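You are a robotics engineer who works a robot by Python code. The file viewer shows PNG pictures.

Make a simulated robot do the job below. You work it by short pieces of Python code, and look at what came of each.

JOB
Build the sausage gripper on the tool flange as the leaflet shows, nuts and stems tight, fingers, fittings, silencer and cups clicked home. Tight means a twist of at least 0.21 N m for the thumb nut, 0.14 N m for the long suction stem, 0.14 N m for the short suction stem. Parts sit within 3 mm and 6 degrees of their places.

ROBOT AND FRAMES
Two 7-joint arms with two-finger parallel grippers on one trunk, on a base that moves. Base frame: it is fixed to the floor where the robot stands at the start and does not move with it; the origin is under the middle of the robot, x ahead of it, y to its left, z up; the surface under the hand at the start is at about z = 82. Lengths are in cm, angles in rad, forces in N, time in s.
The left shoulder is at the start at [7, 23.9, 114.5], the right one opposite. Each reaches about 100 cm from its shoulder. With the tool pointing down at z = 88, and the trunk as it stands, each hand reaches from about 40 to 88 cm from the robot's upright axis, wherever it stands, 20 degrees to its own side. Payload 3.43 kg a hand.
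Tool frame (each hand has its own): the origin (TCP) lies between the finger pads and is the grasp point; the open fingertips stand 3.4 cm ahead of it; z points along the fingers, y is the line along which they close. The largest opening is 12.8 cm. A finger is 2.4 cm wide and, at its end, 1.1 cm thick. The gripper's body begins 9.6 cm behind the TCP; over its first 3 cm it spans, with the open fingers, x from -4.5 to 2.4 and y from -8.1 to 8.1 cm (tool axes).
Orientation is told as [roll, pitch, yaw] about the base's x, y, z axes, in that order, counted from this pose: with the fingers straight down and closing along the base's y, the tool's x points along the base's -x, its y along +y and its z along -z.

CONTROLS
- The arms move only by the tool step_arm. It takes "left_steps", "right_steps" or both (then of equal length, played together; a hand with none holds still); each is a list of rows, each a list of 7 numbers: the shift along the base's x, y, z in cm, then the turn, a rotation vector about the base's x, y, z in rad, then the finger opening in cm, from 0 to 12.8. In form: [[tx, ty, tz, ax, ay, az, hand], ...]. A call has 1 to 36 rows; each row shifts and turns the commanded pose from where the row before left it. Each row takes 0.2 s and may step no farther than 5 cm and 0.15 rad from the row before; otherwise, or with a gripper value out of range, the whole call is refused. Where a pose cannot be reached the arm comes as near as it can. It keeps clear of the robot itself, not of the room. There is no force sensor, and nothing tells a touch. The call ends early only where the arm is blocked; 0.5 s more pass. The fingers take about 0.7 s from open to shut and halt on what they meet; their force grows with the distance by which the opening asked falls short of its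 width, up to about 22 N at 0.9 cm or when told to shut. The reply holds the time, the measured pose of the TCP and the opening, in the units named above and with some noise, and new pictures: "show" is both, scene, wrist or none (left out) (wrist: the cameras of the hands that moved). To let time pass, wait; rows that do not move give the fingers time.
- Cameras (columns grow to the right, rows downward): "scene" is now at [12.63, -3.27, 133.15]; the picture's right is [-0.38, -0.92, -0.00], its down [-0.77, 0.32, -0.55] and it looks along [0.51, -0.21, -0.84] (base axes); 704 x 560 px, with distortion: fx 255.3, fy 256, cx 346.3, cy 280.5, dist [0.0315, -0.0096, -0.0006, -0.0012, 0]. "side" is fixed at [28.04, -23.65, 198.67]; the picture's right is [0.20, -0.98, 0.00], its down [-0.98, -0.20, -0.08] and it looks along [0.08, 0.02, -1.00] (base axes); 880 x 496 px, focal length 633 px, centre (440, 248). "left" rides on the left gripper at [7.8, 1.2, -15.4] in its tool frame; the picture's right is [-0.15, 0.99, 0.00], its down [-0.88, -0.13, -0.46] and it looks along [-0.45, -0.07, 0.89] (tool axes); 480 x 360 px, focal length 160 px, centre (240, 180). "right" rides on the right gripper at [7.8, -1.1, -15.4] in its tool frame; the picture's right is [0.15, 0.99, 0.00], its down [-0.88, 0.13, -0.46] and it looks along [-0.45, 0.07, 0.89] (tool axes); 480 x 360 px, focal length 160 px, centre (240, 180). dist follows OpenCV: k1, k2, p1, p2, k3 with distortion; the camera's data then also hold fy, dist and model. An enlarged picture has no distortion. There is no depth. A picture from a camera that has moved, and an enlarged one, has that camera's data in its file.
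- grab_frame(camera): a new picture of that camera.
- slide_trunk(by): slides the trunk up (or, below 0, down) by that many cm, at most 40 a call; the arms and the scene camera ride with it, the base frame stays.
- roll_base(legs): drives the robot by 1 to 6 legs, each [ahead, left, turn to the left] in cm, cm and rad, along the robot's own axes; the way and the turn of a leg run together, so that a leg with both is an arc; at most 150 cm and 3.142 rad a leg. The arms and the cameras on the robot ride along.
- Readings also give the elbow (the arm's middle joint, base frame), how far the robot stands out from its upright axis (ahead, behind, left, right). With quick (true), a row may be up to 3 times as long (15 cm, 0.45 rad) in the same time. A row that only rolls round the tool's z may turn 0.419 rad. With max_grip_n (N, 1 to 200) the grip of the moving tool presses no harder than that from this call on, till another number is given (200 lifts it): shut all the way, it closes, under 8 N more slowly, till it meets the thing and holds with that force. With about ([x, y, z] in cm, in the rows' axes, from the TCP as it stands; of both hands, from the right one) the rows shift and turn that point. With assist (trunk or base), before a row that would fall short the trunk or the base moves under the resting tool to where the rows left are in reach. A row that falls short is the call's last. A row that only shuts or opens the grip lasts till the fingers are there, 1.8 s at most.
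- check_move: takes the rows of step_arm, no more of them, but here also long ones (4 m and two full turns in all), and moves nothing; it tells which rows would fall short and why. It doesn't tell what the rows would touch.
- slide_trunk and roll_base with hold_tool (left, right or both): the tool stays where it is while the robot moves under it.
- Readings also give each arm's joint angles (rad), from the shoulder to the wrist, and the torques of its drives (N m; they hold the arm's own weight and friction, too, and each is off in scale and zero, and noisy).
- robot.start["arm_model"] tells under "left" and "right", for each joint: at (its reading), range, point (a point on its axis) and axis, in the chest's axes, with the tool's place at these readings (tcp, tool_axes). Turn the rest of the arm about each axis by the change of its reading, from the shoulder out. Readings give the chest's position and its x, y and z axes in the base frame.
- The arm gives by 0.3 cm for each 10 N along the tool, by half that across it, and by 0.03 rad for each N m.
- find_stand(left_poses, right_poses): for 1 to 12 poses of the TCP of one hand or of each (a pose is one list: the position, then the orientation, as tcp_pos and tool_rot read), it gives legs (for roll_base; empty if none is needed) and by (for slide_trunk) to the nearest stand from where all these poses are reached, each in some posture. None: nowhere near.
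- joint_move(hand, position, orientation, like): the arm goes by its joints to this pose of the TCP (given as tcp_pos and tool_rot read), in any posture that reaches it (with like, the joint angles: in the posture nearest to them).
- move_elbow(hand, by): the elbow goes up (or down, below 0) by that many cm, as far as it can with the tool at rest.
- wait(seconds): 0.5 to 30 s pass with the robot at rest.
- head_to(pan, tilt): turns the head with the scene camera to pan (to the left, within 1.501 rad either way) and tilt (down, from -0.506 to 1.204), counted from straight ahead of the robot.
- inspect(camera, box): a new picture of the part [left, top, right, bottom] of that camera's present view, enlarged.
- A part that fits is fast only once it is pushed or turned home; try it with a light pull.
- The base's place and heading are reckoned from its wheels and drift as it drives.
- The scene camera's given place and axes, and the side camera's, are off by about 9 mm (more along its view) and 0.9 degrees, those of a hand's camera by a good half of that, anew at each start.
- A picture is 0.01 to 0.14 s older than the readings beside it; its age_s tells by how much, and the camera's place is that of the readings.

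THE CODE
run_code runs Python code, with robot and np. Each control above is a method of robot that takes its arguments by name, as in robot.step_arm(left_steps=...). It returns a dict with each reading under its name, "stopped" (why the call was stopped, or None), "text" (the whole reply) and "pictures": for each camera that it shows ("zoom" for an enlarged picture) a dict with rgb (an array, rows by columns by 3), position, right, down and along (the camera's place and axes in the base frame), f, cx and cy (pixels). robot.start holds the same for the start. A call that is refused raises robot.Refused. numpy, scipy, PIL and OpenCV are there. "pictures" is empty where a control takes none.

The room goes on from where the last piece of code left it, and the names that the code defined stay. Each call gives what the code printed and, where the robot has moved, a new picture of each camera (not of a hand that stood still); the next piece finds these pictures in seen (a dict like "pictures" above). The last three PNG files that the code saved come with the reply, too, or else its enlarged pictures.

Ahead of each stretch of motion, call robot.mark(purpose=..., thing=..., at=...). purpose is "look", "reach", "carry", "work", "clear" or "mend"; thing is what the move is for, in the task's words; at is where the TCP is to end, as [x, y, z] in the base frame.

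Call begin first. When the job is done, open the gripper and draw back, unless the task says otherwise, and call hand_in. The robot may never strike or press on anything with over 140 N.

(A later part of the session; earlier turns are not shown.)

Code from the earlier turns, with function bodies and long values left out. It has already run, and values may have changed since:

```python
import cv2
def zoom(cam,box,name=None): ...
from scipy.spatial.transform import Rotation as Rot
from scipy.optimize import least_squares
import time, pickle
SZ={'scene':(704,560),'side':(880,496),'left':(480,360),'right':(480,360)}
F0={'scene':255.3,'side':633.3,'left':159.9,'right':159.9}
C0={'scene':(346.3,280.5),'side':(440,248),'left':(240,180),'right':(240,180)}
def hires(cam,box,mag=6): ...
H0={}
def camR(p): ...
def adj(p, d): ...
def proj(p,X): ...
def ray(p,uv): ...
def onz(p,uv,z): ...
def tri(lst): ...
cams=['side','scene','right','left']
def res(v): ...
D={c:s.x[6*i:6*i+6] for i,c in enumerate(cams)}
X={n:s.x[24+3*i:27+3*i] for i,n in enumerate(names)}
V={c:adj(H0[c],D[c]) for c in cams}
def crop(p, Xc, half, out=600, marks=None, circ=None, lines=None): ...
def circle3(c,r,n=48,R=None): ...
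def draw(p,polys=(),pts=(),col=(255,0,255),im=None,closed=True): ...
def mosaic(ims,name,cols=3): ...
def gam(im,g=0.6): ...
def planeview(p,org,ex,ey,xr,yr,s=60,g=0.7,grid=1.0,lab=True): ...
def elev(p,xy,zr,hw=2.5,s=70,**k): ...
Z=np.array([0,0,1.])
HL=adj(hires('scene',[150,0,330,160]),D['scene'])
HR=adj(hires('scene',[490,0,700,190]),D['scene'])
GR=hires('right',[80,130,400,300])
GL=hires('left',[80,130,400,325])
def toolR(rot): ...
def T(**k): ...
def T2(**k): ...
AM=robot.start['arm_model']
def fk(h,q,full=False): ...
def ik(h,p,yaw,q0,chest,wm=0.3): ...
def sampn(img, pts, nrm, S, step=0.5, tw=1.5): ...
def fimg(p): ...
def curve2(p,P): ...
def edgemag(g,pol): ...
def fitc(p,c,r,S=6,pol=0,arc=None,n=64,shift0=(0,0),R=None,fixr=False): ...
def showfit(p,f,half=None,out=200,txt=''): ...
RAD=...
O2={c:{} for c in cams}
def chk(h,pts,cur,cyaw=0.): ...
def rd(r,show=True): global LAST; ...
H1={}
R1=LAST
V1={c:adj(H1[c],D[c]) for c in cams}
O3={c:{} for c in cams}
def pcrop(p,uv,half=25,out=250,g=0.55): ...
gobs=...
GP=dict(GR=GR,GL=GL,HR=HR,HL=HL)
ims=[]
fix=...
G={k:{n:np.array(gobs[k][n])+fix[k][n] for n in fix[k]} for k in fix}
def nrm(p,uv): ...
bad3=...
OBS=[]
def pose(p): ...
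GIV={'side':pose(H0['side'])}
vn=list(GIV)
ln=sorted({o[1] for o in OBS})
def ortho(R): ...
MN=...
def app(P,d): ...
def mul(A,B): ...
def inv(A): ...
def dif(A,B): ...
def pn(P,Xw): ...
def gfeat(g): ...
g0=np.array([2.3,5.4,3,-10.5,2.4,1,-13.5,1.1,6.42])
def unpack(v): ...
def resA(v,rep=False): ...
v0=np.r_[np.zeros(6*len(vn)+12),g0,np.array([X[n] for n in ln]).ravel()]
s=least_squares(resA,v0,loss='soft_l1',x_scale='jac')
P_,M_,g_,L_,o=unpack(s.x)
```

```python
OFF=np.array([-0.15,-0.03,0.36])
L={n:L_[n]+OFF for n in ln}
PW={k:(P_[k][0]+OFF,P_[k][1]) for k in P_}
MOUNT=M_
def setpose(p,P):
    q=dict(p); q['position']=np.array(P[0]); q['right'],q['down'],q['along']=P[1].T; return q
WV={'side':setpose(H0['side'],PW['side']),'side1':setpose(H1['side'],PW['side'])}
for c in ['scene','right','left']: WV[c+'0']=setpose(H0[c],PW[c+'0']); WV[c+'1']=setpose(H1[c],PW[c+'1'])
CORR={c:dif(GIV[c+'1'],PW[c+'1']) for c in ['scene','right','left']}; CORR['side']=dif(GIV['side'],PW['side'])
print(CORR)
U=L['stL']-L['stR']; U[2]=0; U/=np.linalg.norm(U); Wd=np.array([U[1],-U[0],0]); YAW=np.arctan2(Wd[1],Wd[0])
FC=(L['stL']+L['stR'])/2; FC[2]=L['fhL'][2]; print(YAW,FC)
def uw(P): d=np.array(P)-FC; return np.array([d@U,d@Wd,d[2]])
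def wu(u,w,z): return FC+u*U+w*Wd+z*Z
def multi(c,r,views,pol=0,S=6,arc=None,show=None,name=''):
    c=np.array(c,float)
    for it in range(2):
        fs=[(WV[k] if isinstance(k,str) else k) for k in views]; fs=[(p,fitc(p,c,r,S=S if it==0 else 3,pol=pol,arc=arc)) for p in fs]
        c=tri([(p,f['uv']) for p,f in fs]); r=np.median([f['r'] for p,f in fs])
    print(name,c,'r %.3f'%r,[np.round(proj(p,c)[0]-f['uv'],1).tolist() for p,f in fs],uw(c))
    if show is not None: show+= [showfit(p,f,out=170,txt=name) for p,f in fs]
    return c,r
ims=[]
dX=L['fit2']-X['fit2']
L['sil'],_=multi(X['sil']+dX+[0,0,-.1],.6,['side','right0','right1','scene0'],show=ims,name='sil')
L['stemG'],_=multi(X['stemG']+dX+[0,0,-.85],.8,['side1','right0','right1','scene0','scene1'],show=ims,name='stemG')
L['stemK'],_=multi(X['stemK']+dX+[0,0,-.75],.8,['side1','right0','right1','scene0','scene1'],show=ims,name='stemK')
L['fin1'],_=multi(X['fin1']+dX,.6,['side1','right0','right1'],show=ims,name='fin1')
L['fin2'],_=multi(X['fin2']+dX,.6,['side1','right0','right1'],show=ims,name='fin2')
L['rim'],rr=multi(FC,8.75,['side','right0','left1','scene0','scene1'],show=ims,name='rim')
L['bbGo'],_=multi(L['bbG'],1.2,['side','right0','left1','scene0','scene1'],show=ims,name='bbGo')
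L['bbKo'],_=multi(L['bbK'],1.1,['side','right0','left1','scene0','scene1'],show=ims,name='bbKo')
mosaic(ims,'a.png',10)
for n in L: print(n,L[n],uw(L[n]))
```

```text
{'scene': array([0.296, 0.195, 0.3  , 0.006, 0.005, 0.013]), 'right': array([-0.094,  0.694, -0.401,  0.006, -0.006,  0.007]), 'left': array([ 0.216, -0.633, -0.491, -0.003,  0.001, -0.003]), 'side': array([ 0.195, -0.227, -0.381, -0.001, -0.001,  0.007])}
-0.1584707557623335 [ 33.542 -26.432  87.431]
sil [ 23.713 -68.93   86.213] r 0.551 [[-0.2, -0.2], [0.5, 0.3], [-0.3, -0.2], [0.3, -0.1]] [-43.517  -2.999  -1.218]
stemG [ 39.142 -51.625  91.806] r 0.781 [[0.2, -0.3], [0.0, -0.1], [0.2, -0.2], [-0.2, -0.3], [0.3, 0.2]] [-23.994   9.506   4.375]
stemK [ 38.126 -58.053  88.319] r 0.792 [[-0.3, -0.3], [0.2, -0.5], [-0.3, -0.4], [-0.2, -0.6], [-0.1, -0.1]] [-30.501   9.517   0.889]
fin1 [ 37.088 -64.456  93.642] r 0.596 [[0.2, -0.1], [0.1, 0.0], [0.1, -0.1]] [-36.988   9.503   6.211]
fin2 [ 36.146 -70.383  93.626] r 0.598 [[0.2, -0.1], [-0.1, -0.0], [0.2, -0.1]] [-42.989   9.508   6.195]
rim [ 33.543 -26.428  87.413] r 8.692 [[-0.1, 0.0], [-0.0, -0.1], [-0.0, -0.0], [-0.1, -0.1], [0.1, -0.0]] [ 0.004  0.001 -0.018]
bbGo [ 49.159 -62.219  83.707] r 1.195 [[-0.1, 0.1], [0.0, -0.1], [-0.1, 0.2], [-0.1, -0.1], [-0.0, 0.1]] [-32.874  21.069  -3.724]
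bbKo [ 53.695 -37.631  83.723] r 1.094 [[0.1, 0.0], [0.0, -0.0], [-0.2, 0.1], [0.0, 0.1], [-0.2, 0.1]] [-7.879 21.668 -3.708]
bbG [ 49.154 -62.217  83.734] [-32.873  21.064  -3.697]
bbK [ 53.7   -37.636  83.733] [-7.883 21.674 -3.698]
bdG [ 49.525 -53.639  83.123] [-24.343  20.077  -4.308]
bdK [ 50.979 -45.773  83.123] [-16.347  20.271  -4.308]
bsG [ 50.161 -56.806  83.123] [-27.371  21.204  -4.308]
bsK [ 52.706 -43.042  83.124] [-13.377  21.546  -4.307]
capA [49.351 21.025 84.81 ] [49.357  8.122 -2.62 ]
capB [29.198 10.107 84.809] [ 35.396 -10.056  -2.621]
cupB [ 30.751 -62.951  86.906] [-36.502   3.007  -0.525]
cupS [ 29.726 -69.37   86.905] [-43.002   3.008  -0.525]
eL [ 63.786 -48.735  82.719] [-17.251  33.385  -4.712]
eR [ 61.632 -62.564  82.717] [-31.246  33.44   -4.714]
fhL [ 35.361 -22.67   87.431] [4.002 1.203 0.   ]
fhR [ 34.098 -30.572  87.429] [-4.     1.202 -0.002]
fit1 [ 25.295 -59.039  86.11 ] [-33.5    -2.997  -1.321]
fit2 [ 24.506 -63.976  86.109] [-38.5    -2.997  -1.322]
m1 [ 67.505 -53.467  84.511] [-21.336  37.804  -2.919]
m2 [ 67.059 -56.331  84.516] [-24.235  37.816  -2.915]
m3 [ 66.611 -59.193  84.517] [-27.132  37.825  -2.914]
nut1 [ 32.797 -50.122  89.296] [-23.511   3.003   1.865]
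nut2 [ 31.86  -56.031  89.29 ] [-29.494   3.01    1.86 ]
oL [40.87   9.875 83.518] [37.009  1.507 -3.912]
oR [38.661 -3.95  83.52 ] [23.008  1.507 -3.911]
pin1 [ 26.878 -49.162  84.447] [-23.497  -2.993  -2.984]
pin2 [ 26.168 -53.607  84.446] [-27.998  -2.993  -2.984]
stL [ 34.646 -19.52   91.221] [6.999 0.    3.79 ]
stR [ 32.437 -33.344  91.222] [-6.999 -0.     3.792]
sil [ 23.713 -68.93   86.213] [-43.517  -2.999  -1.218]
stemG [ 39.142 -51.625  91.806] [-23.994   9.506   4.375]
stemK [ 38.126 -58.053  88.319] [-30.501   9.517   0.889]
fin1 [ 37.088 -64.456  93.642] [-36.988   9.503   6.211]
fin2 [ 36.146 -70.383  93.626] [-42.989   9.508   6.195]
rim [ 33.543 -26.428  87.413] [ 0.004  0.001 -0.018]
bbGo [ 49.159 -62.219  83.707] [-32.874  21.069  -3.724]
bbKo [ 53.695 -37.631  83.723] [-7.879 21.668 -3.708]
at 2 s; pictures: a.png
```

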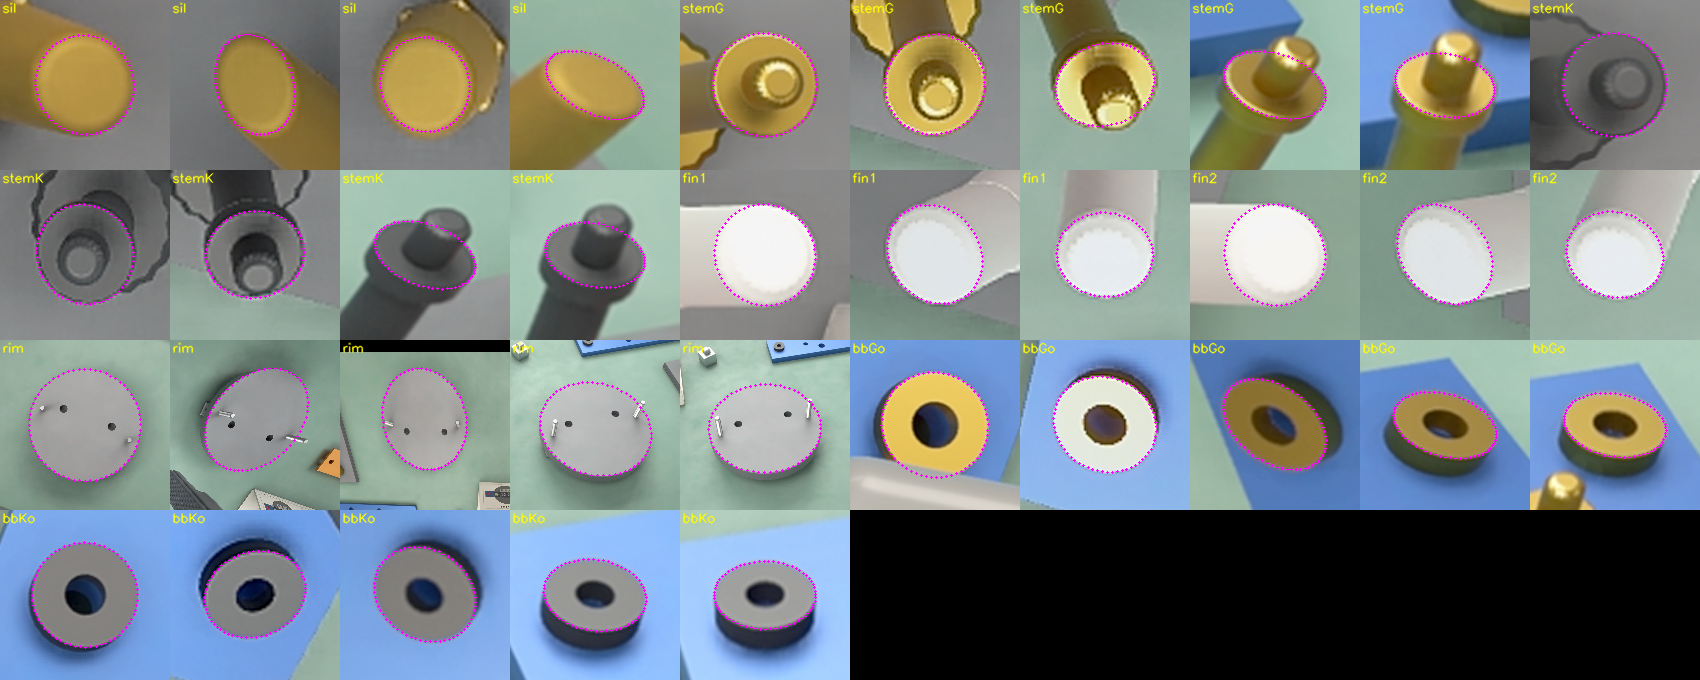

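```python
class View:
    def __init__(s,cam,mag=6):
        s.cam=cam; s.mag=mag; W,H=SZ[cam]; s.tw,s.th=W/mag,H/mag; s.m=20
        s.sx,s.sy=s.tw*0.8,s.th*0.8; s.nx=int(np.ceil(W/s.sx)); s.ny=int(np.ceil(H/s.sy))
        s.f=F0[cam]*mag; s.cx=(C0[cam][0]+s.m)*mag; s.cy=(C0[cam][1]+s.m)*mag
        s.rgb=np.zeros(((H+2*s.m)*mag,(W+2*s.m)*mag,3),np.uint8); s.wt=np.zeros(s.rgb.shape[:2],np.float32); s.have=set()
        g=robot.grab_frame(camera=cam)['pictures'][cam]; s.raw=g; s.giv=pose(g); s.P=app(s.giv,CORR[cam]); s._f=None
        if cam=='side': s.P=PW['side']
    def tile(s,i,j):
        if (i,j) in s.have: return
        s.have.add((i,j)); W,H=SZ[s.cam]
        xc=min(max((i+.5)*s.sx,s.tw/2),W-s.tw/2); yc=min(max((j+.5)*s.sy,s.th/2),H-s.th/2)
        p=zoom(s.cam,[round(xc-s.tw/2),round(yc-s.th/2),round(xc+s.tw/2),round(yc+s.th/2)])
        k=s.f/p['f']; hh,ww=p['rgb'].shape[:2]; ox=s.cx-k*p['cx']; oy=s.cy-k*p['cy']
        x0,y0=max(int(ox),0),max(int(oy),0); x1=min(int(ox+k*ww)+1,s.rgb.shape[1]); y1=min(int(oy+k*hh)+1,s.rgb.shape[0])
        M=np.array([[k,0,ox-x0+.5*k-.5],[0,k,oy-y0+.5*k-.5]])
        im=cv2.warpAffine(p['rgb'],M,(x1-x0,y1-y0),flags=cv2.INTER_CUBIC,borderMode=cv2.BORDER_REPLICATE).astype(np.float32)
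        m=np.minimum.outer(np.minimum(np.arange(hh),np.arange(hh)[::-1]),np.minimum(np.arange(ww),np.arange(ww)[::-1])).astype(np.float32)
        mm=cv2.warpAffine(m,M,(x1-x0,y1-y0))**2
        w0=s.wt[y0:y1,x0:x1]; tot=w0+mm
        s.rgb[y0:y1,x0:x1]=((s.rgb[y0:y1,x0:x1]*w0[...,None]+im*mm[...,None])/np.maximum(tot,1e-6)[...,None]+.5).clip(0,255).astype(np.uint8); s.wt[y0:y1,x0:x1]=tot; s._f=None
    def rawuv(s,Xw):
        c=(np.atleast_2d(Xw)-s.P[0])@s.P[1]; n=c[:,:2]/np.maximum(c[:,2:3],1e-3)
        if s.cam=='scene':
            r2=np.minimum((n**2).sum(1,keepdims=True),3); n=n*(1+.0315*r2-.0096*r2**2)
        return n*F0[s.cam]+C0[s.cam]
    def need(s,Xw,pad=2):
        W,H=SZ[s.cam]
        for u,v in s.rawuv(Xw):
            if -pad<u<W+pad and -pad<v<H+pad:
                for i in {int(np.clip((u+d)//s.sx,0,s.nx-1)) for d in(-pad,pad)}:
                    for j in {int(np.clip((v+d)//s.sy,0,s.ny-1)) for d in(-pad,pad)}: s.tile(i,j)
    def around(s,Xc,half):
        g=np.linspace(-half,half,7); s.need([np.array(Xc)+a*s.P[1][:,0]+b*s.P[1][:,1] for a in g for b in g],0)
    @property
    def p(s):
        if s._f is None: s._f=LUT[s.rgb]
        return dict(rgb=s.rgb,f=s.f,cx=s.cx,cy=s.cy,position=s.P[0],right=s.P[1][:,0],down=s.P[1][:,1],along=s.P[1][:,2],_f=s._f,_id=id(s.rgb))
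    def crop(s,Xc,half,out=600):
        s.around(Xc,half); return crop(s.p,Xc,half,out)
    def tool(s): return mul(s.P,inv(MOUNT[s.cam]))
LUT=(255*(np.arange(256)/255.)**0.8).astype(np.float32)
# landmarks: name -> (centre, radius, polarity, sigma px)
LM={n:(L[n],r,pol,sg) for n,r,pol,sg in [('fhL',.615,1,.4),('fhR',.615,1,.4),('stL',.3,-1,.6),('stR',.3,-1,.6),('bbK',.42,1,.5),('bbG',.515,1,.5),('bsK',.455,1,.4),('bsG',.455,1,.4),('bdK',.635,1,.4),('bdG',.635,1,.4),
 ('eL',.48,1,.5),('eR',.48,1,.5),('oL',.47,1,.5),('oR',.47,1,.5),('capA',.68,-1,.7),('capB',.68,-1,.7),('fit1',.285,1,.5),('fit2',.285,1,.5),('cupB',2.09,0,1.),('cupS',1.39,0,1.),('pin1',.47,-1,1.),('pin2',.47,-1,1.),
 ('stemG',.785,0,1.),('stemK',.79,0,1.),('nut1',1.22,0,1.2),('nut2',1.22,0,1.2),('rim',8.692,0,.5)]}
def hidden(v,Xw):
    if v.cam not in('left','right'): return False
    T=v.tool(); c=MOUNT[v.cam][0]; x=(np.array(Xw)-T[0])@T[1]
    if x[2]<-9: return True
    t=(-9.6-c[2])/(x[2]-c[2]); q=c+t*(x-c)
    return q[0]<2.7 and abs(q[1])<7
def locate(v,names=None,S=14,verbose=True,show=None,maxn=14,prior=(.25,.006)):
    W,H=SZ[v.cam]; P0=v.P; cand=[]
    for n in (names or LM):
        c,r,pol,sg=LM[n]; u,w=v.rawuv(c)[0]
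        if ((c-v.P[0])@v.P[1][:,2])>3 and 4<u<W-4 and 4<w<H-4 and (r>3 or not hidden(v,c)): cand.append(n)
    for n in cand: v.need(circle3(LM[n][0],LM[n][1]*1.05,40 if LM[n][1]>3 else 8),2)
    d=np.zeros(6); used=[]
    for it,SS in enumerate([S,5,3]):
        p=v.p; ob=[]
        for n in cand:
            c,r,pol,sg=LM[n]; f=fitc(p,c,r,S=SS,pol=pol,n=200 if r>3 else 64)
            if f and f['q']>(0.45 if r>3 else 0.7) and abs(f['r']-r)<max(.05,.03*r if r<3 else .06): ob.append((n,f))
        if len(ob)<2: print(v.cam,'too few landmarks',[n for n,f in ob]); return None
        def rs(d):
            q=setpose(p,app(P0,d)); e=[(proj(q,LM[n][0])[0]-f['uv'])/LM[n][3] for n,f in ob]
            return np.concatenate(e+[d[:3]/prior[0],d[3:]/prior[1]])
        d=least_squares(rs,d,loss='soft_l1' if it==0 else 'cauchy',f_scale=1.5,x_scale=[.1]*3+[.003]*3).x; v.P=app(P0,d)
    e=rs(d)[:-6].reshape(-1,2)*np.array([LM[n][3] for n,f in ob])[:,None]
    if verbose: print(v.cam,'loc',d[:3],d[3:]*1000,' '.join('%s:%.1f'%(n,np.hypot(*x)) for (n,f),x in zip(ob,e)))
    if show is not None: show+=[showfit(p,f,out=150,txt=n) for n,f in ob]
    v.ob=ob; return d
def rpy(R): return Rot.from_matrix(R@np.diag([-1.,1,-1])).as_euler('xyz')
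CMD={h:dict(p=np.array(R1[h+'_tcp_pos']),yaw=0.,tilt=np.zeros(2),g=12.8) for h in['left','right']}
def plan(h,wps,v=4.0,w=0.135,rb=3.0,vend=None,v0=None):
    """wps: list of (pos,yaw,grip) with None = keep; corners rounded; eased rows"""
    c=CMD[h]; K=[np.r_[c['p'],c['yaw'],c['g']]]
    for (p,y,g) in wps:
        k=K[-1].copy()
        if p is not None: k[:3]=p
        if y is not None: k[3]=y
        if g is not None: k[4]=g
        K.append(k)
    ln_=lambda d: np.maximum(np.maximum(np.linalg.norm(d[...,:3],axis=-1)/v,np.abs(d[...,3])/w),np.abs(d[...,4])/4.)
    pts=[K[0]]
    for i in range(1,len(K)-1):
        a,b,cc=K[i-1],K[i],K[i+1]; la=max(np.linalg.norm((b-a)[:3]),1e-6); lc=max(np.linalg.norm((cc-b)[:3]),1e-6)
        r=rb[i-1] if np.ndim(rb) else rb
        p0=b+(a-b)*min(r/la,.5); p2=b+(cc-b)*min(r/lc,.5)
        pts+=list(np.linspace(pts[-1],p0,30)[1:]); pts+=[(1-t)**2*p0+2*t*(1-t)*b+t*t*p2 for t in np.linspace(0,1,20)[1:]]
    pts+=list(np.linspace(pts[-1],K[-1],30)[1:]); pts=np.array(pts)
    s=np.r_[0,np.cumsum(ln_(np.diff(pts,axis=0))+1e-9)]; S=s[-1]
    a0=(v0 or 1.3)/v; a1=(vend or 0.8)/v; acc=0.16
    ss=np.linspace(0,S,400); vel=np.minimum(1,np.minimum(np.sqrt(a0**2+2*acc*2*ss),np.sqrt(a1**2+2*acc*(S-ss))))
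    tt=np.r_[0,np.cumsum(np.diff(ss)/(.5*(vel[1:]+vel[:-1])))]; n=max(int(np.ceil(tt[-1])),1)
    si=np.interp(np.linspace(0,tt[-1],n+1),tt,ss)
    return np.array([np.interp(si,s,pts[:,j]) for j in range(5)]).T
def cR(yaw,tilt): return Rot.from_rotvec([tilt[0],tilt[1],0])*Rot.from_rotvec([0,0,yaw])
def torows(h,Q,tilt=None):
    t0=CMD[h]['tilt']; t1=t0 if tilt is None else np.array(tilt); n=len(Q)-1; rows=[]
    for i in range(n):
        Ra=cR(Q[i,3],t0+(t1-t0)*i/n); Rb=cR(Q[i+1,3],t0+(t1-t0)*(i+1)/n)
        rows.append([float(x) for x in (*(Q[i+1,:3]-Q[i,:3]),*(Rb*Ra.inv()).as_rotvec(),min(max(Q[i+1,4],0),12.8))])
    return rows
def run(Qs,tilt=None,check=False,**kw):
    tilt=tilt or {}; n=max(len(Q) for Q in Qs.values()); rows={}
    for h,Q in Qs.items():
        Q=np.r_[Q,np.repeat(Q[-1:],n-len(Q),0)]; rows[h]=torows(h,Q,tilt.get(h))
    if check:
        for h in rows:
            R_=rows[h]
            if len(R_)>36:
                R_=torows(h,Qs[h][np.unique(np.r_[np.arange(0,len(Qs[h]),2),len(Qs[h])-1])])
            print(h,len(rows[h]),'rows:',robot.check_move(**{h+'_steps':R_})['text'])
        return
    k=int(np.ceil((n-1)/36)); m=int(np.ceil((n-1)/k))
    for i in range(0,n-1,m):
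        r=rd(robot.step_arm(**{h+'_steps':rows[h][i:i+m] for h in rows},**kw),False)
        if r['stopped']: print(r['text']); break
    for h,Q in Qs.items():
        CMD[h].update(p=Q[-1,:3].copy(),yaw=Q[-1,3],g=Q[-1,4])
        if h in tilt: CMD[h]['tilt']=np.array(tilt[h])
        print(h,'t',r['time'],'rows',n-1,'cmd',Q[-1],'read-cmd',np.array(r[h+'_tcp_pos'])-Q[-1,:3],'rot',r[h+'_tool_rot'],'grip',r[h+'_grip_width'],'\n  q',r[h+'_joint angles'],'tq',r[h+'_joint torques'],'chest',r['chest position'])
    return r
def go(h,wps,tilt=None,check=False,grip_n=None,**k):
    kw={} if grip_n is None else dict(max_grip_n=grip_n)
    return run({h:plan(h,wps,**k)},None if tilt is None else {h:tilt},check,**kw)
def hold(h,g,n=1,**kw):
    c=CMD[h]; k=np.r_[c['p'],c['yaw'],c['g']]; k2=k.copy(); k2[4]=g
    return run({h:np.array([k]+[k2]*n)},**kw)
ims=[]
for k in ['left1','left0','scene0','right0']:
    q=crop(WV[k],L['fhL'],1.0,300); q['rgb']=gam(q['rgb'],0.4)
    ims.append(draw(q,[circle3(L['fhL']-[0,0,d],.625) for d in (1.2,1.5)]))
for k in ['scene0','scene1','right0','right1']:
    q=crop(WV[k],L['pin1']-[0,0,.6],1.3,300); q['rgb']=gam(q['rgb'],0.6)
    ims.append(draw(q,[circle3(wu(-23.5,-3,-2.9),.4),circle3(wu(-23.5,-3,-3.3),.6),circle3(wu(-23.5,-3,-4.1),.65)]))
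mosaic(ims,'a.png',4)
```

```text
at 2 s; pictures: a.png
```

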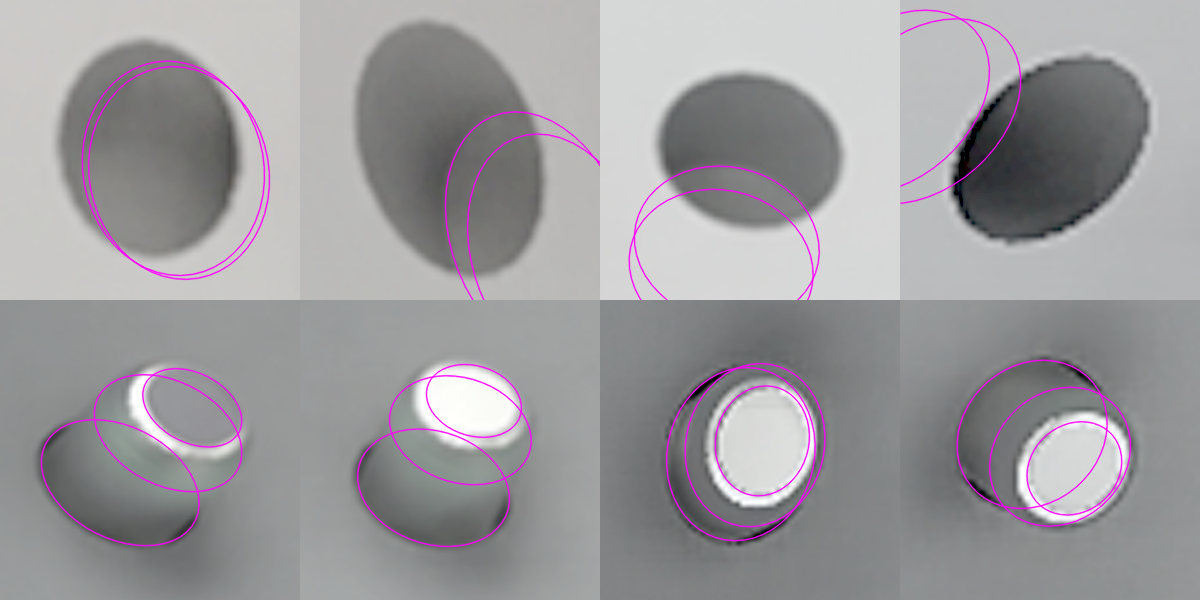

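```python
ch=np.array(LAST['chest position']); qR=np.array(LAST['right_joint angles'])
tgt=np.array([L['pin1'][0],L['pin1'][1],100.])
def ikq(h,p,yaw,q0,w=0.5):
    Rg=toolR([0,0,yaw]); rg=np.array(AM[h]['range'])
    def f(q):
        pt,Rt=fk(h,q); return np.r_[(pt+ch-p)*3,60*Rot.from_matrix(Rt@Rg.T).as_rotvec(),w*(q-q0)]
    return least_squares(f,q0,bounds=(rg[:,0],rg[:,1])).x
q1=ikq('right',tgt,YAW,np.array([1.5,1.35,-1.3,2.3,1.75,-1.5,1.15])); print(q1,fk('right',q1,True)[2][3]+ch)
robot.mark(purpose='reach',thing='dowel pin 1',at=[float(x) for x in (*L['pin1'][:2],86.9)])
r=rd(robot.joint_move(hand='right',position=[float(x) for x in tgt],orientation=[0,0,float(YAW)],like=[float(x) for x in q1]))
CMD['right'].update(p=tgt.copy(),yaw=YAW)
v=View('right'); ims=[]; locate(v,show=ims); T=v.tool(); print(T[0]-tgt,rpy(T[1])-[0,0,YAW]); mosaic(ims,'a.png',10)
```

```text
[ 1.591  1.346 -1.289  2.336  1.79  -1.783  1.172] [  6.856 -75.29  115.808]
time: 7.4
left_tcp_pos: [48.21, -19.44, 113.08]
left_tool_rot: [0.003, 0.001, -0.003]
left_grip_width: 12.82
left_joint angles: [1.84, 0.002, -1.351, 1.22, -1.386, 1.864, -1.866]
left_joint torques: [25.58, 1.03, 8.79, -0.07, -0.13, -0.02, -0.08]
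left_elbow: [35.19, 10.29, 126.96]
right_tcp_pos: [27.05, -49.26, 100.01]
right_tool_rot: [0.003, 0.004, -0.159]
right_grip_width: 12.76
right_joint angles: [1.559, 1.34, -1.236, 2.342, 1.798, -1.803, 1.185]
right_joint torques: [12.04, -1.19, 5.62, -2.49, 0.23, -0.24, -0.18]
right_elbow: [6.63, -75.49, 115.58]
trunk travel left (down, up): [-62.5, 31.5]
robot x, y, heading: [-12.7, -10.13, -0.005]
stands out: [65.9, 29.9, 30.0, 72.8]
chest position: [-12.32, -10.57, 114.41]
chest axes: [[1.0, -0.0017, -0.0037], [0.0017, 1.0, 0.0021], [0.0037, -0.0021, 1.0]]
head pan, tilt: [-0.391, 0.984]
right loc [-0.128 -0.213  0.072] [-0.233  2.131 -0.592] fhL:0.1 fhR:0.1 stR:0.1 oR:0.1 fit1:0.1 fit2:0.0 cupS:0.1 pin1:0.1 pin2:0.1 stemK:0.1 nut1:0.5 nut2:0.4 rim:0.2
[ 0.079 -0.065 -0.038] [ 0.003  0.005 -0.   ]
at 7 s; pictures: scene, right, side, a.png
```

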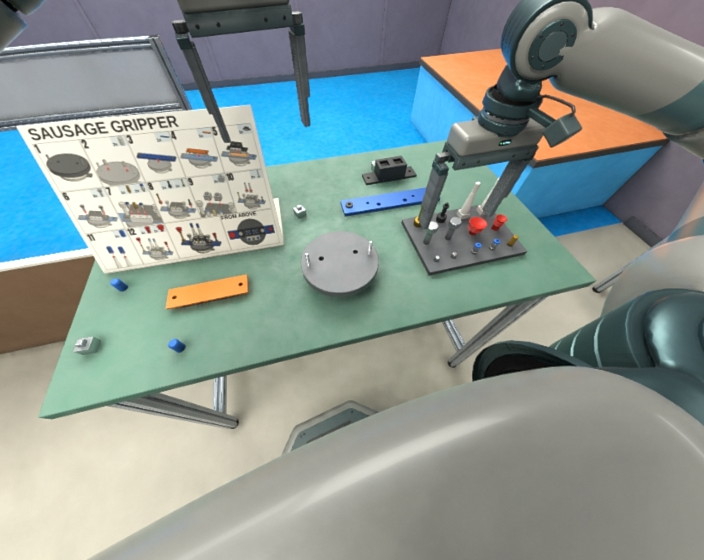

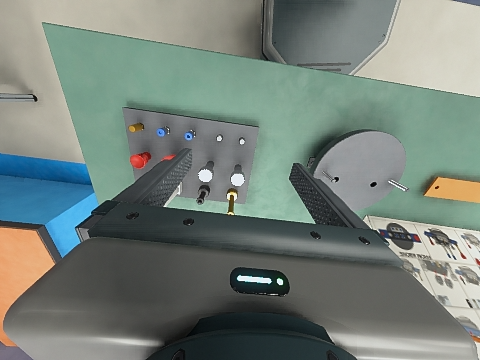

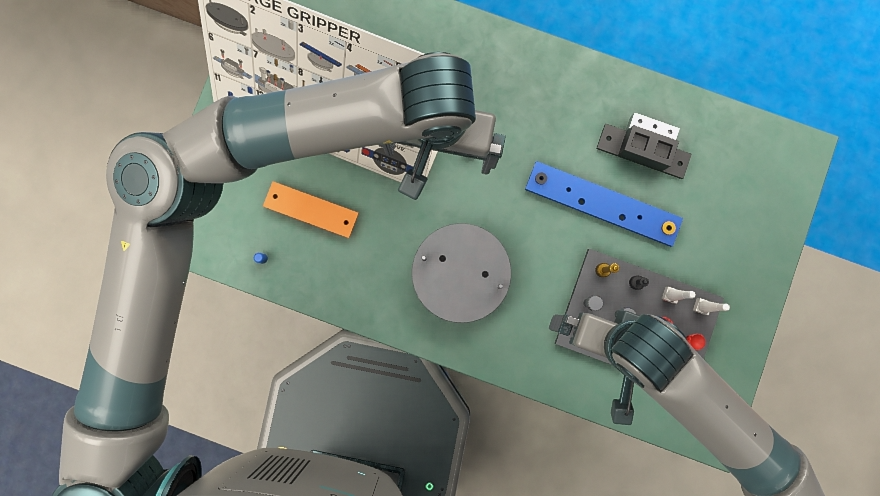

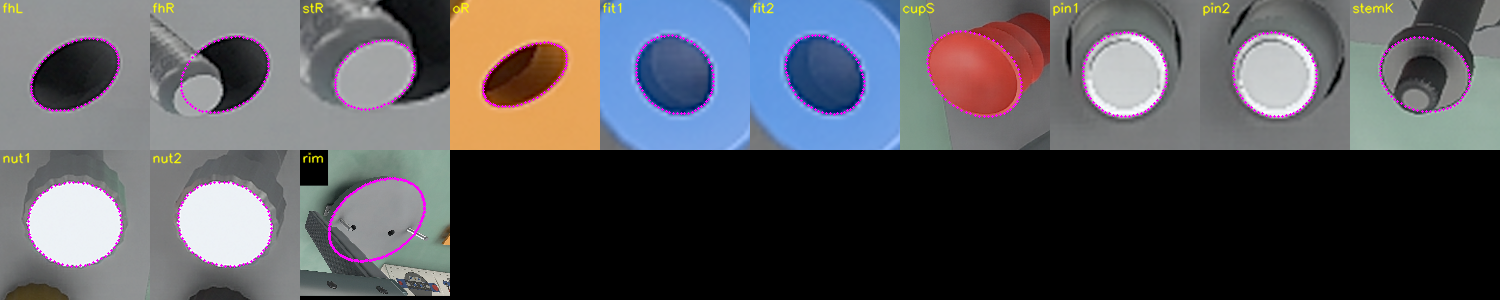

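```python
ERR={'right':np.array([.08,-.065,-.04]),'left':np.array([0,0,0.])}
pin1=wu(-23.5,-3,0); RACKZ=FC[2]-4.1; TABZ=FC[2]-5.3
g=np.array([pin1[0],pin1[1],RACKZ+0.22+3.4])
robot.mark(purpose='reach',thing='dowel pin 1',at=[float(x) for x in g])
Qr=plan('right',[(g+[0,0,4]-ERR['right'],None,2.6),(g-ERR['right'],None,None)],v=3.0,vend=0.5)
Ql=plan('left',[([42,4,111],YAW,7.5)])
run({'right':Qr,'left':Ql},check=True)
r=run({'right':Qr,'left':Ql},tilt={'right':(-.003,-.004),'left':(-.002,-.003)})
def look(h='right',**k):
    v=View(h); locate(v,**k); T=v.tool(); c=CMD[h]; e=T[0]-c['p']; a=rpy(T[1]); a[2]=(a[2]-c['yaw']+np.pi)%(2*np.pi)-np.pi
    print(h,'TCP',T[0],'uw',uw(T[0]),'err',e,'tilt/yaw err',a*1000); v.err=e; v.ang=a; LOOKS.append((h,c['p'].copy(),c['yaw'],c['tilt'].copy(),e,a)); return v
LOOKS=[]
v=look(); print('to goal',g-v.tool()[0])
s=View('scene'); locate(s)
mosaic([gam(v.crop(pin1-[0,0,3.5],3.5)['rgb']),gam(s.crop(pin1-[0,0,3.5],3.5)['rgb'])],'a.png')
```

```text
right 9 rows: every row is in reach
left 9 rows: every row is in reach
right t 10.7 rows 9 cmd [ 26.791 -49.099  86.991  -0.158   2.6  ] read-cmd [-0.041  0.039 -0.051] rot [-0.001, -0.001, -0.158] grip 2.57 
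  q [1.293, 1.372, -1.388, 2.377, 1.466, -1.548, 1.159] tq [11.46, 3.92, 5.53, -0.25, 0.13, -0.18, -0.24] chest [-12.44, -10.27, 114.38]
left t 10.7 rows 9 cmd [ 42.      4.    111.     -0.158   7.5  ] read-cmd [-0.18 -0.1   0.  ] rot [-0.002, 0.001, -0.162] grip 7.42 
  q [1.885, 0.59, -1.442, 1.836, -1.234, 1.785, -2.002] tq [22.3, -2.65, 9.95, -1.44, 0.03, 0.05, 0.11] chest [-12.44, -10.27, 114.38]
right loc [-0.165 -0.192  0.001] [-1.978  1.226 -0.326] fhL:0.3 stR:0.1 fit1:0.0 fit2:0.0 cupS:0.1 pin1:0.4 pin2:0.3 rim:0.5
right TCP [ 26.789 -49.077  86.977] uw [-23.427  -3.094  -0.453] err [-0.001  0.022 -0.013] tilt/yaw err [ 1.659  1.877 -0.332]
to goal [ 0.081 -0.087 -0.027]
scene loc [-0.024  0.019  0.008] [ 0.346  0.048 -0.093] fhL:0.0 fhR:0.1 stL:0.4 stR:0.0 bbK:0.1 bbG:0.2 bsK:0.2 bsG:0.2 bdK:0.0 bdG:0.1 eL:0.2 eR:0.1 oL:0.3 oR:0.2 capA:0.3 capB:0.2 fit1:0.1 fit2:0.2 pin2:0.1 stemG:0.3 rim:0.1
at 11 s; pictures: scene, right, left, side, a.png
```

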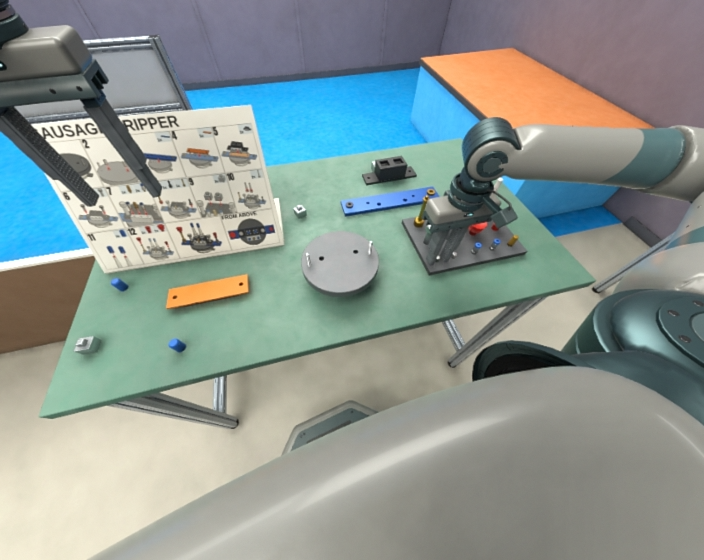

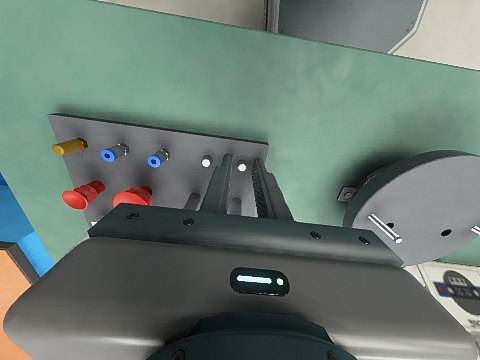

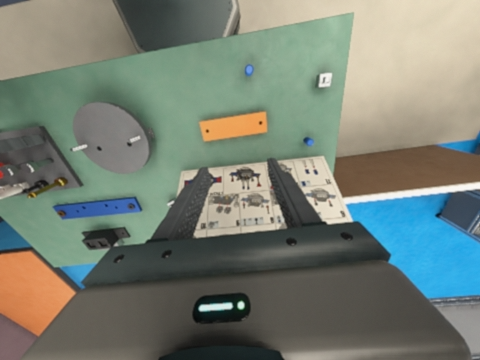

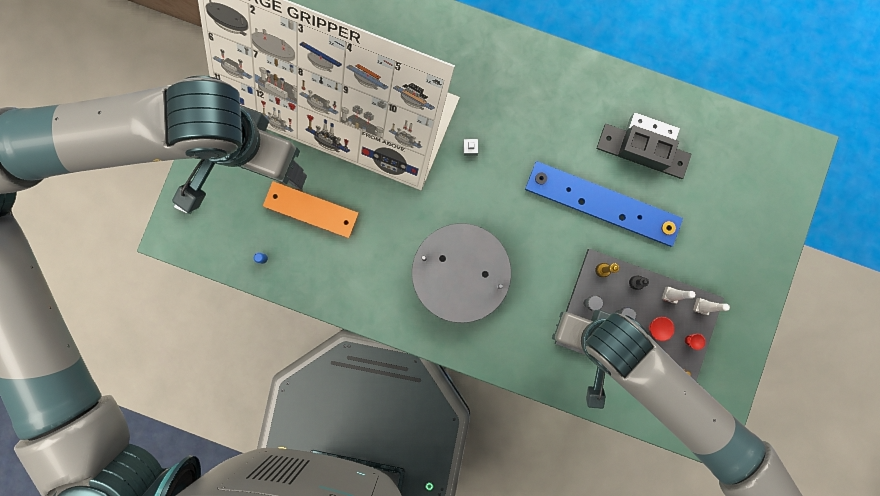

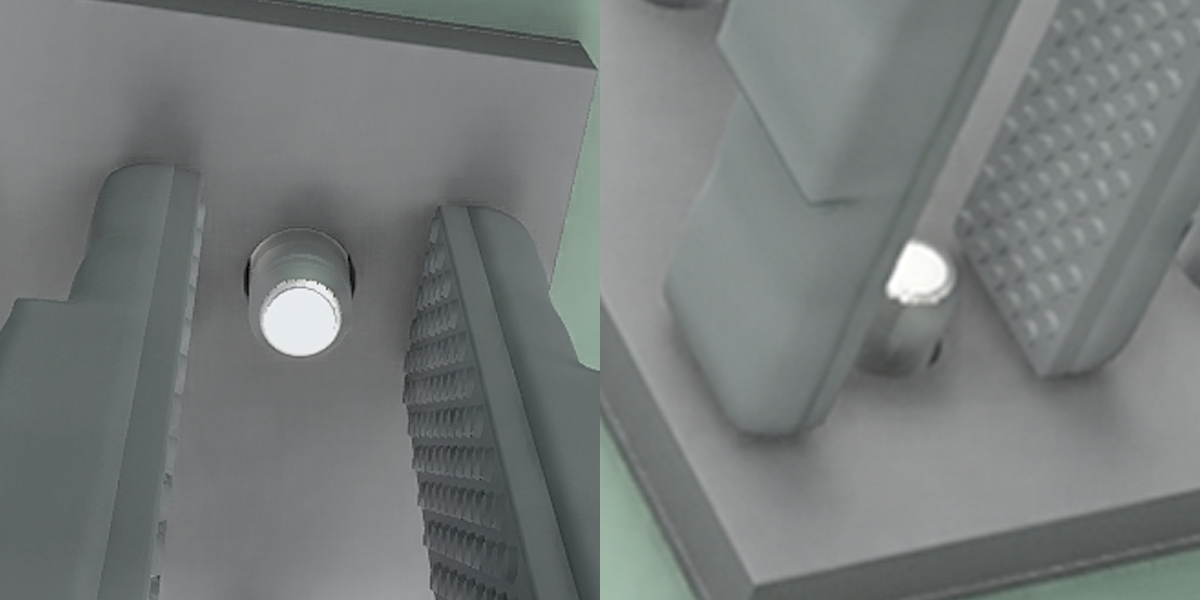

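```python
def grasp(h,p,g_mid,g=0.,yaw=None,**kw):
    c=CMD[h]; y=c['yaw'] if yaw is None else yaw
    return run({h:np.array([np.r_[c['p'],c['yaw'],c['g']],np.r_[p,y,g_mid],np.r_[p,y,g]])},**kw)
r=grasp('right',g-v.err,2.0)
PINZ=g[2]-(FC[2]-2.95)   # TCP above pin top
hole=wu(4,1.2,0)
hov=hole+[0,0,0.45+1.45+3.4]
robot.mark(purpose='carry',thing='dowel pin 1',at=[float(x) for x in hole+[0,0,3.6]])
p0=CMD['right']['p']
r=go('right',[([p0[0],p0[1],97.5],None,None),([hov[0],hov[1],97.5],None,None),(hov,None,None)],rb=[5,2.5],v0=0.8)
v=look(); s=View('scene'); locate(s); l=look('left')
T=v.tool()
def cyl(c,r,z0,z1,R=None): 
    ax=Z if R is None else R[:,2]
    return [circle3(np.array(c)+ax*z0,r,R=R),circle3(np.array(c)+ax*z1,r,R=R)]
top=T[0]+T[1]@[0,0,PINZ]
mosaic([draw(dict(q,rgb=gam(q['rgb'])),[circle3(top,.42),circle3(top-[0,0,2.0],.6),circle3(hole,.625)]) for q in [x.crop(hole+[0,0,1.2],2.5) for x in (v,s,l)]],'a.png')
```

```text
right t 11.4 rows 2 cmd [ 26.872 -49.186  86.964  -0.158   0.   ] read-cmd [-0.142  0.106 -0.054] rot [0.0, -0.007, -0.158] grip 1.08 
  q [1.292, 1.374, -1.388, 2.382, 1.457, -1.545, 1.162] tq [10.46, 4.54, 4.97, -0.4, 0.25, -0.32, -0.26] chest [-12.46, -10.26, 114.39]
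right t 15.5 rows 14 cmd [ 35.358 -22.671  92.731  -0.158   0.   ] read-cmd [-0.008  0.101  0.019] rot [-0.002, -0.007, -0.158] grip 1.08 
  q [1.48, 0.604, -1.401, 2.171, 1.566, -1.712, 1.717] tq [21.12, 0.07, 6.63, -1.47, 0.15, -0.18, -0.27] chest [-12.21, -10.28, 114.66]
right loc [-0.069 -0.289 -0.003] [-2.161  0.175  0.509] fhR:0.1 stL:0.1 stR:0.2 bbG:0.2 bsG:0.0 bdG:0.1 oL:0.1 oR:0.1 capA:0.3 stemG:2.5 rim:0.1
right TCP [ 35.428 -22.649  92.68 ] uw [4.033 1.266 5.249] err [ 0.07   0.022 -0.051] tilt/yaw err [-0.376 -6.624  0.002]
scene loc [-0.033  0.034  0.001] [ 0.46   0.101 -0.159] fhL:0.0 fhR:0.1 stL:0.3 stR:0.1 bbG:0.2 bsK:0.2 bsG:0.2 bdK:0.0 bdG:0.1 eL:0.2 eR:0.1 oL:0.3 oR:0.2 capA:0.4 capB:0.2 fit1:0.2 fit2:0.1 cupB:0.1 cupS:0.2 pin2:0.3 stemG:0.4 stemK:0.2 nut1:0.4 nut2:0.8 rim:0.1
left loc [-0.006  0.131 -0.038] [-0.02  -0.942 -2.838] bbK:0.1 bbG:0.1 bsK:0.1 bsG:0.0 bdK:0.0 bdG:0.0 eL:0.1 oL:0.1 oR:0.1 capA:0.1 capB:0.2 pin2:0.2
left TCP [ 41.82    4.047 110.981] uw [31.404  3.365 23.55 ] err [-0.18   0.047 -0.019] tilt/yaw err [-3.301  3.239 -2.399]
at 15 s; pictures: scene, right, side, a.png
```

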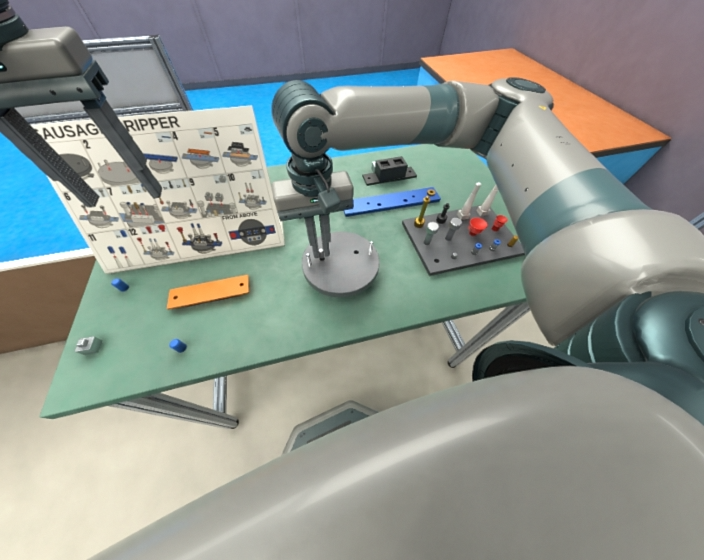

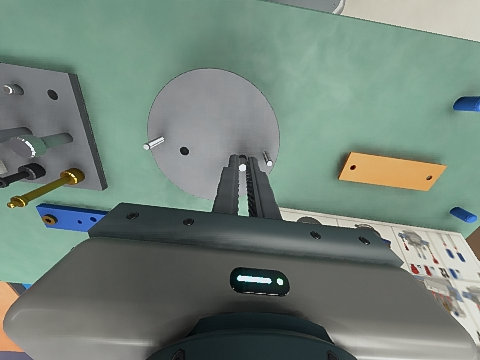

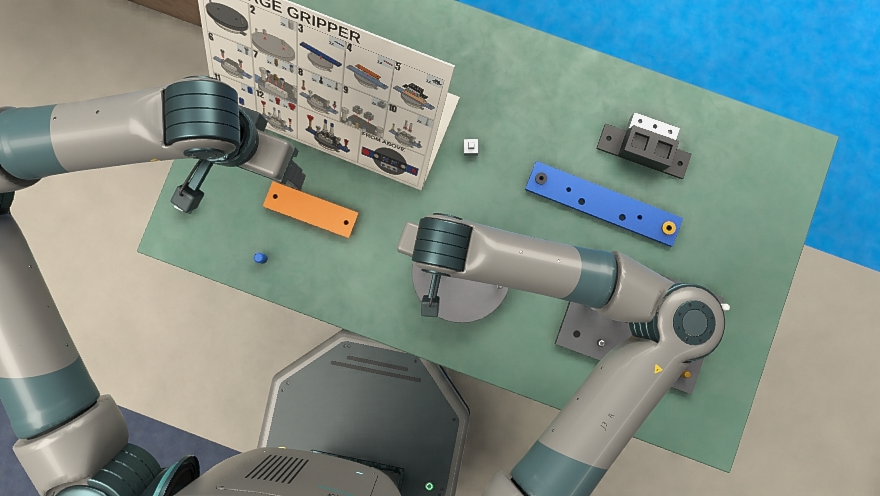

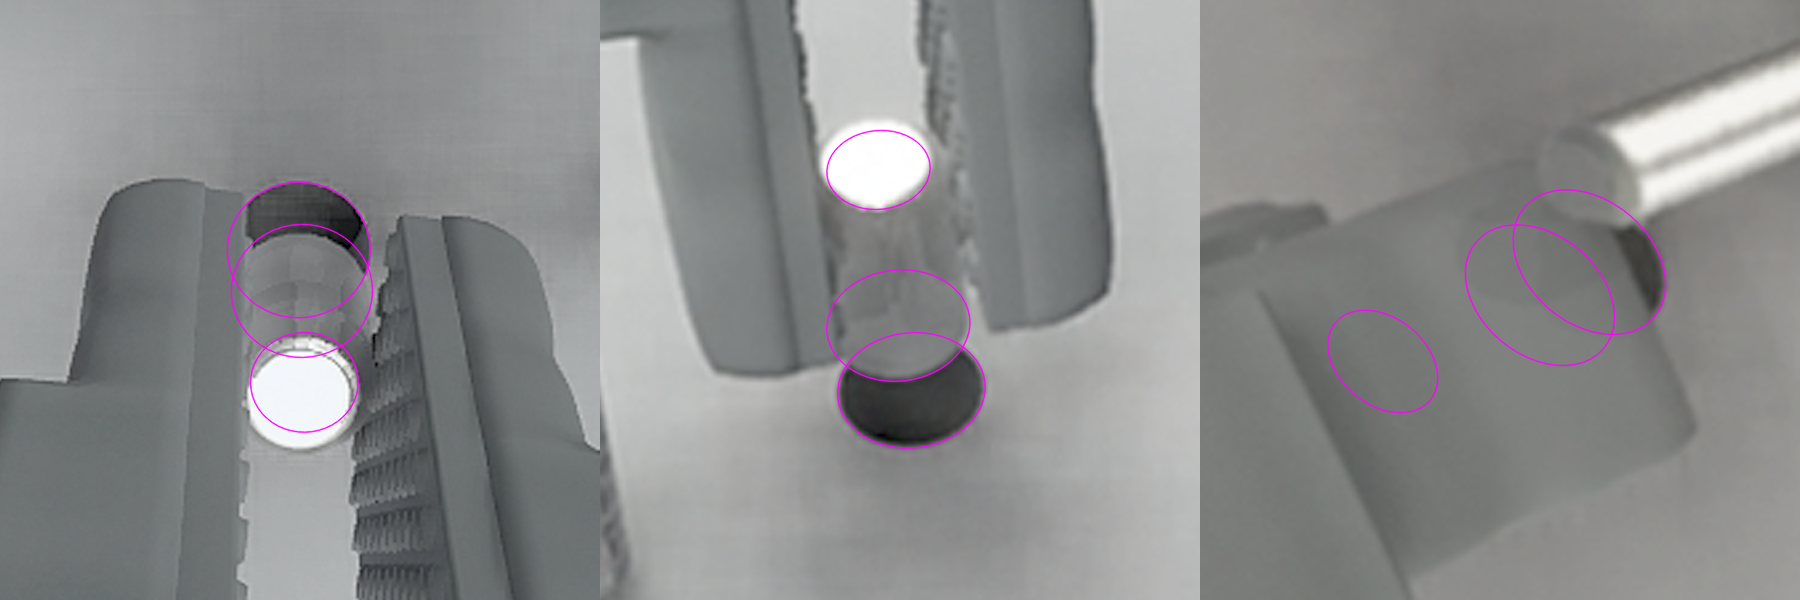

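```python
ims=[]
c,r_=multi(top+[0,0,-.03],.47,[v.p,s.p],pol=-1,S=8,show=ims,name='top')
print('in tool',(c-T[0])@T[1])
pp=[]
for x in (v,s):
    q=x.crop(hole+[0,0,1.4],1.6,700); q['rgb']=gam(q['rgb'],0.5)
    pp.append(draw(q,[circle3(c,.47),circle3(c-[0,0,.4],.6),circle3(c-[0,0,1.9],.6),circle3(c-[0,0,2.25],.47),circle3(hole,.625)]))
mosaic(pp,'a.png')
```

```text
top [ 35.575 -22.666  90.161] r 0.442 [[-0.1, -0.1], [-0.1, -0.0]] [4.04  1.413 2.73 ]
in tool [-0.13   0.008  2.52 ]
at 15 s; pictures: a.png
```

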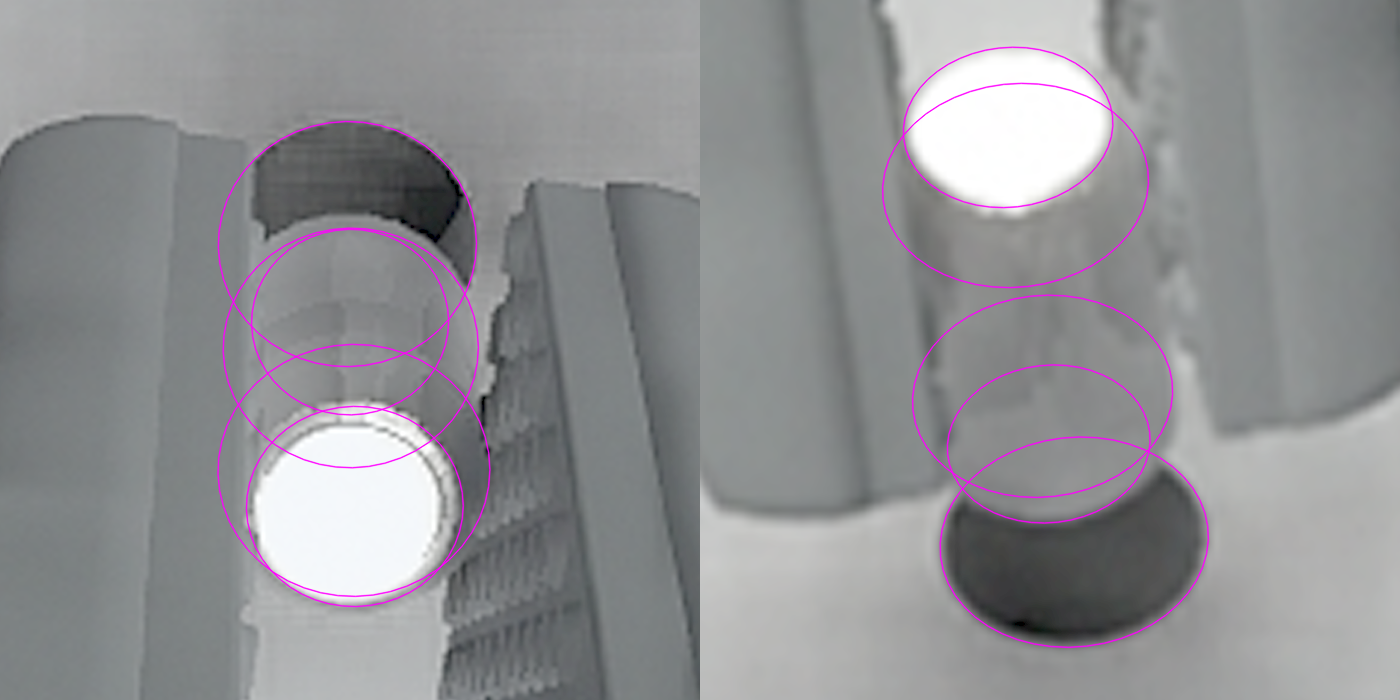

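```python
def edgepts(p,P,S=4,pol=0,closed=False):
    uv=proj(p,P); t=np.gradient(uv,axis=0); n=np.c_[t[:,1],-t[:,0]]; n/=np.linalg.norm(n,axis=1)[:,None]+1e-9
    ts,g=sampn(fimg(p),uv,n,S+1); m=edgemag(g,pol)
    k=np.clip((m*np.exp(-.5*(ts/S)**2)).argmax(1),1,len(ts)-2); i=np.arange(len(k))
    for _ in range(3): k=np.clip(k+(m[i,k+1]>m[i,k]).astype(int)-(m[i,k-1]>m[i,k]).astype(int),1,len(ts)-2)
    a,b,cc=m[i,k-1],m[i,k],m[i,k+1]; den=np.minimum(a-2*b+cc,-1e-6)
    t=ts[k]+.5*np.clip(.5*(a-cc)/den,-1,1)
    return uv+n*t[:,None],n,b
def fitmodel(fn,x0,sig,Ss=(8,4,2.5),verbose=True):
    """fn(x)-> list of (picture, 3D polyline); edge fit with prior sig"""
    x0=np.array(x0,float); x=x0.copy(); sig=np.array(sig,float)
    for S in Ss:
        E=[edgepts(p,P,S) for p,P in fn(x)]
        def rs(x): return np.concatenate([np.sum((proj(p,P)-e)*n,1)*np.minimum(b/4,1)*1.5 for (p,P),(e,n,b) in zip(fn(x),E)]+[(x-x0)/sig])
        so=least_squares(rs,x,loss='cauchy',f_scale=1.0,x_scale=sig); x=so.x
    if verbose:
        print('fit',x,'+-',np.sqrt(np.diag(np.linalg.inv(so.jac.T@so.jac))),'med res',[round(float(np.median(np.abs(np.sum((proj(p,P)-e)*n,1)))),2) for (p,P),(e,n,b) in zip(fn(x),E)])
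    return x
def arc3(c,r,p,a0=-60,a1=60,n=25,R=None):
    d=p['position']-c; a=np.arctan2(d[1],d[0])+np.radians(np.linspace(a0,a1,n)); P=np.c_[r*np.cos(a),r*np.sin(a),0*a]
    return np.array(c)+(P if R is None else P@R.T)
def sil3(c0,r0,c1,r1,p,side,n=15):
    c0=np.array(c0);c1=np.array(c1); ax=(c1-c0)/np.linalg.norm(c1-c0); d=p['position']-(c0+c1)/2; d=d-ax*(d@ax); D_=np.linalg.norm(d); d/=D_; e=np.cross(ax,d)*side
    k=min((r0+r1)/2/D_,.9); o=k*d+np.sqrt(1-k*k)*e
    return np.linspace(c0+r0*o,c1+r1*o,n)
def showmodel(lst,views,Xc,half,name,out=700,extra=(),g=0.55):
    pp=[]
    for x in views:
        q=x.crop(Xc,half,out); q['rgb']=gam(q['rgb'],g)
        im=draw(q,[P for p,P in lst if np.allclose(p['position'],q['position'])],closed=False)
        pp.append(draw(q,extra,col=(0,255,0),im=im))
    if name: mosaic(pp,name)
    return pp
vp,sp=v.p,s.p
fn=lambda x:[(vp,arc3(x[:3],x[3],vp,-55,45)),(sp,arc3(x[:3],x[3],sp,-40,60))]
x=fitmodel(fn,np.r_[c-[0,0,2.05],.6],[.3,.3,.3,.02]); print(uw(x[:3]))
showmodel(fn(x),(v,s),hole+[0,0,1.4],1.6,'a.png')
```

```text
fit [ 35.558 -22.679  88.106   0.597] +- [0.019 0.007 0.018 0.016] med res [0.05, 0.07]
[4.024 1.399 0.675]
at 15 s; pictures: a.png
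```

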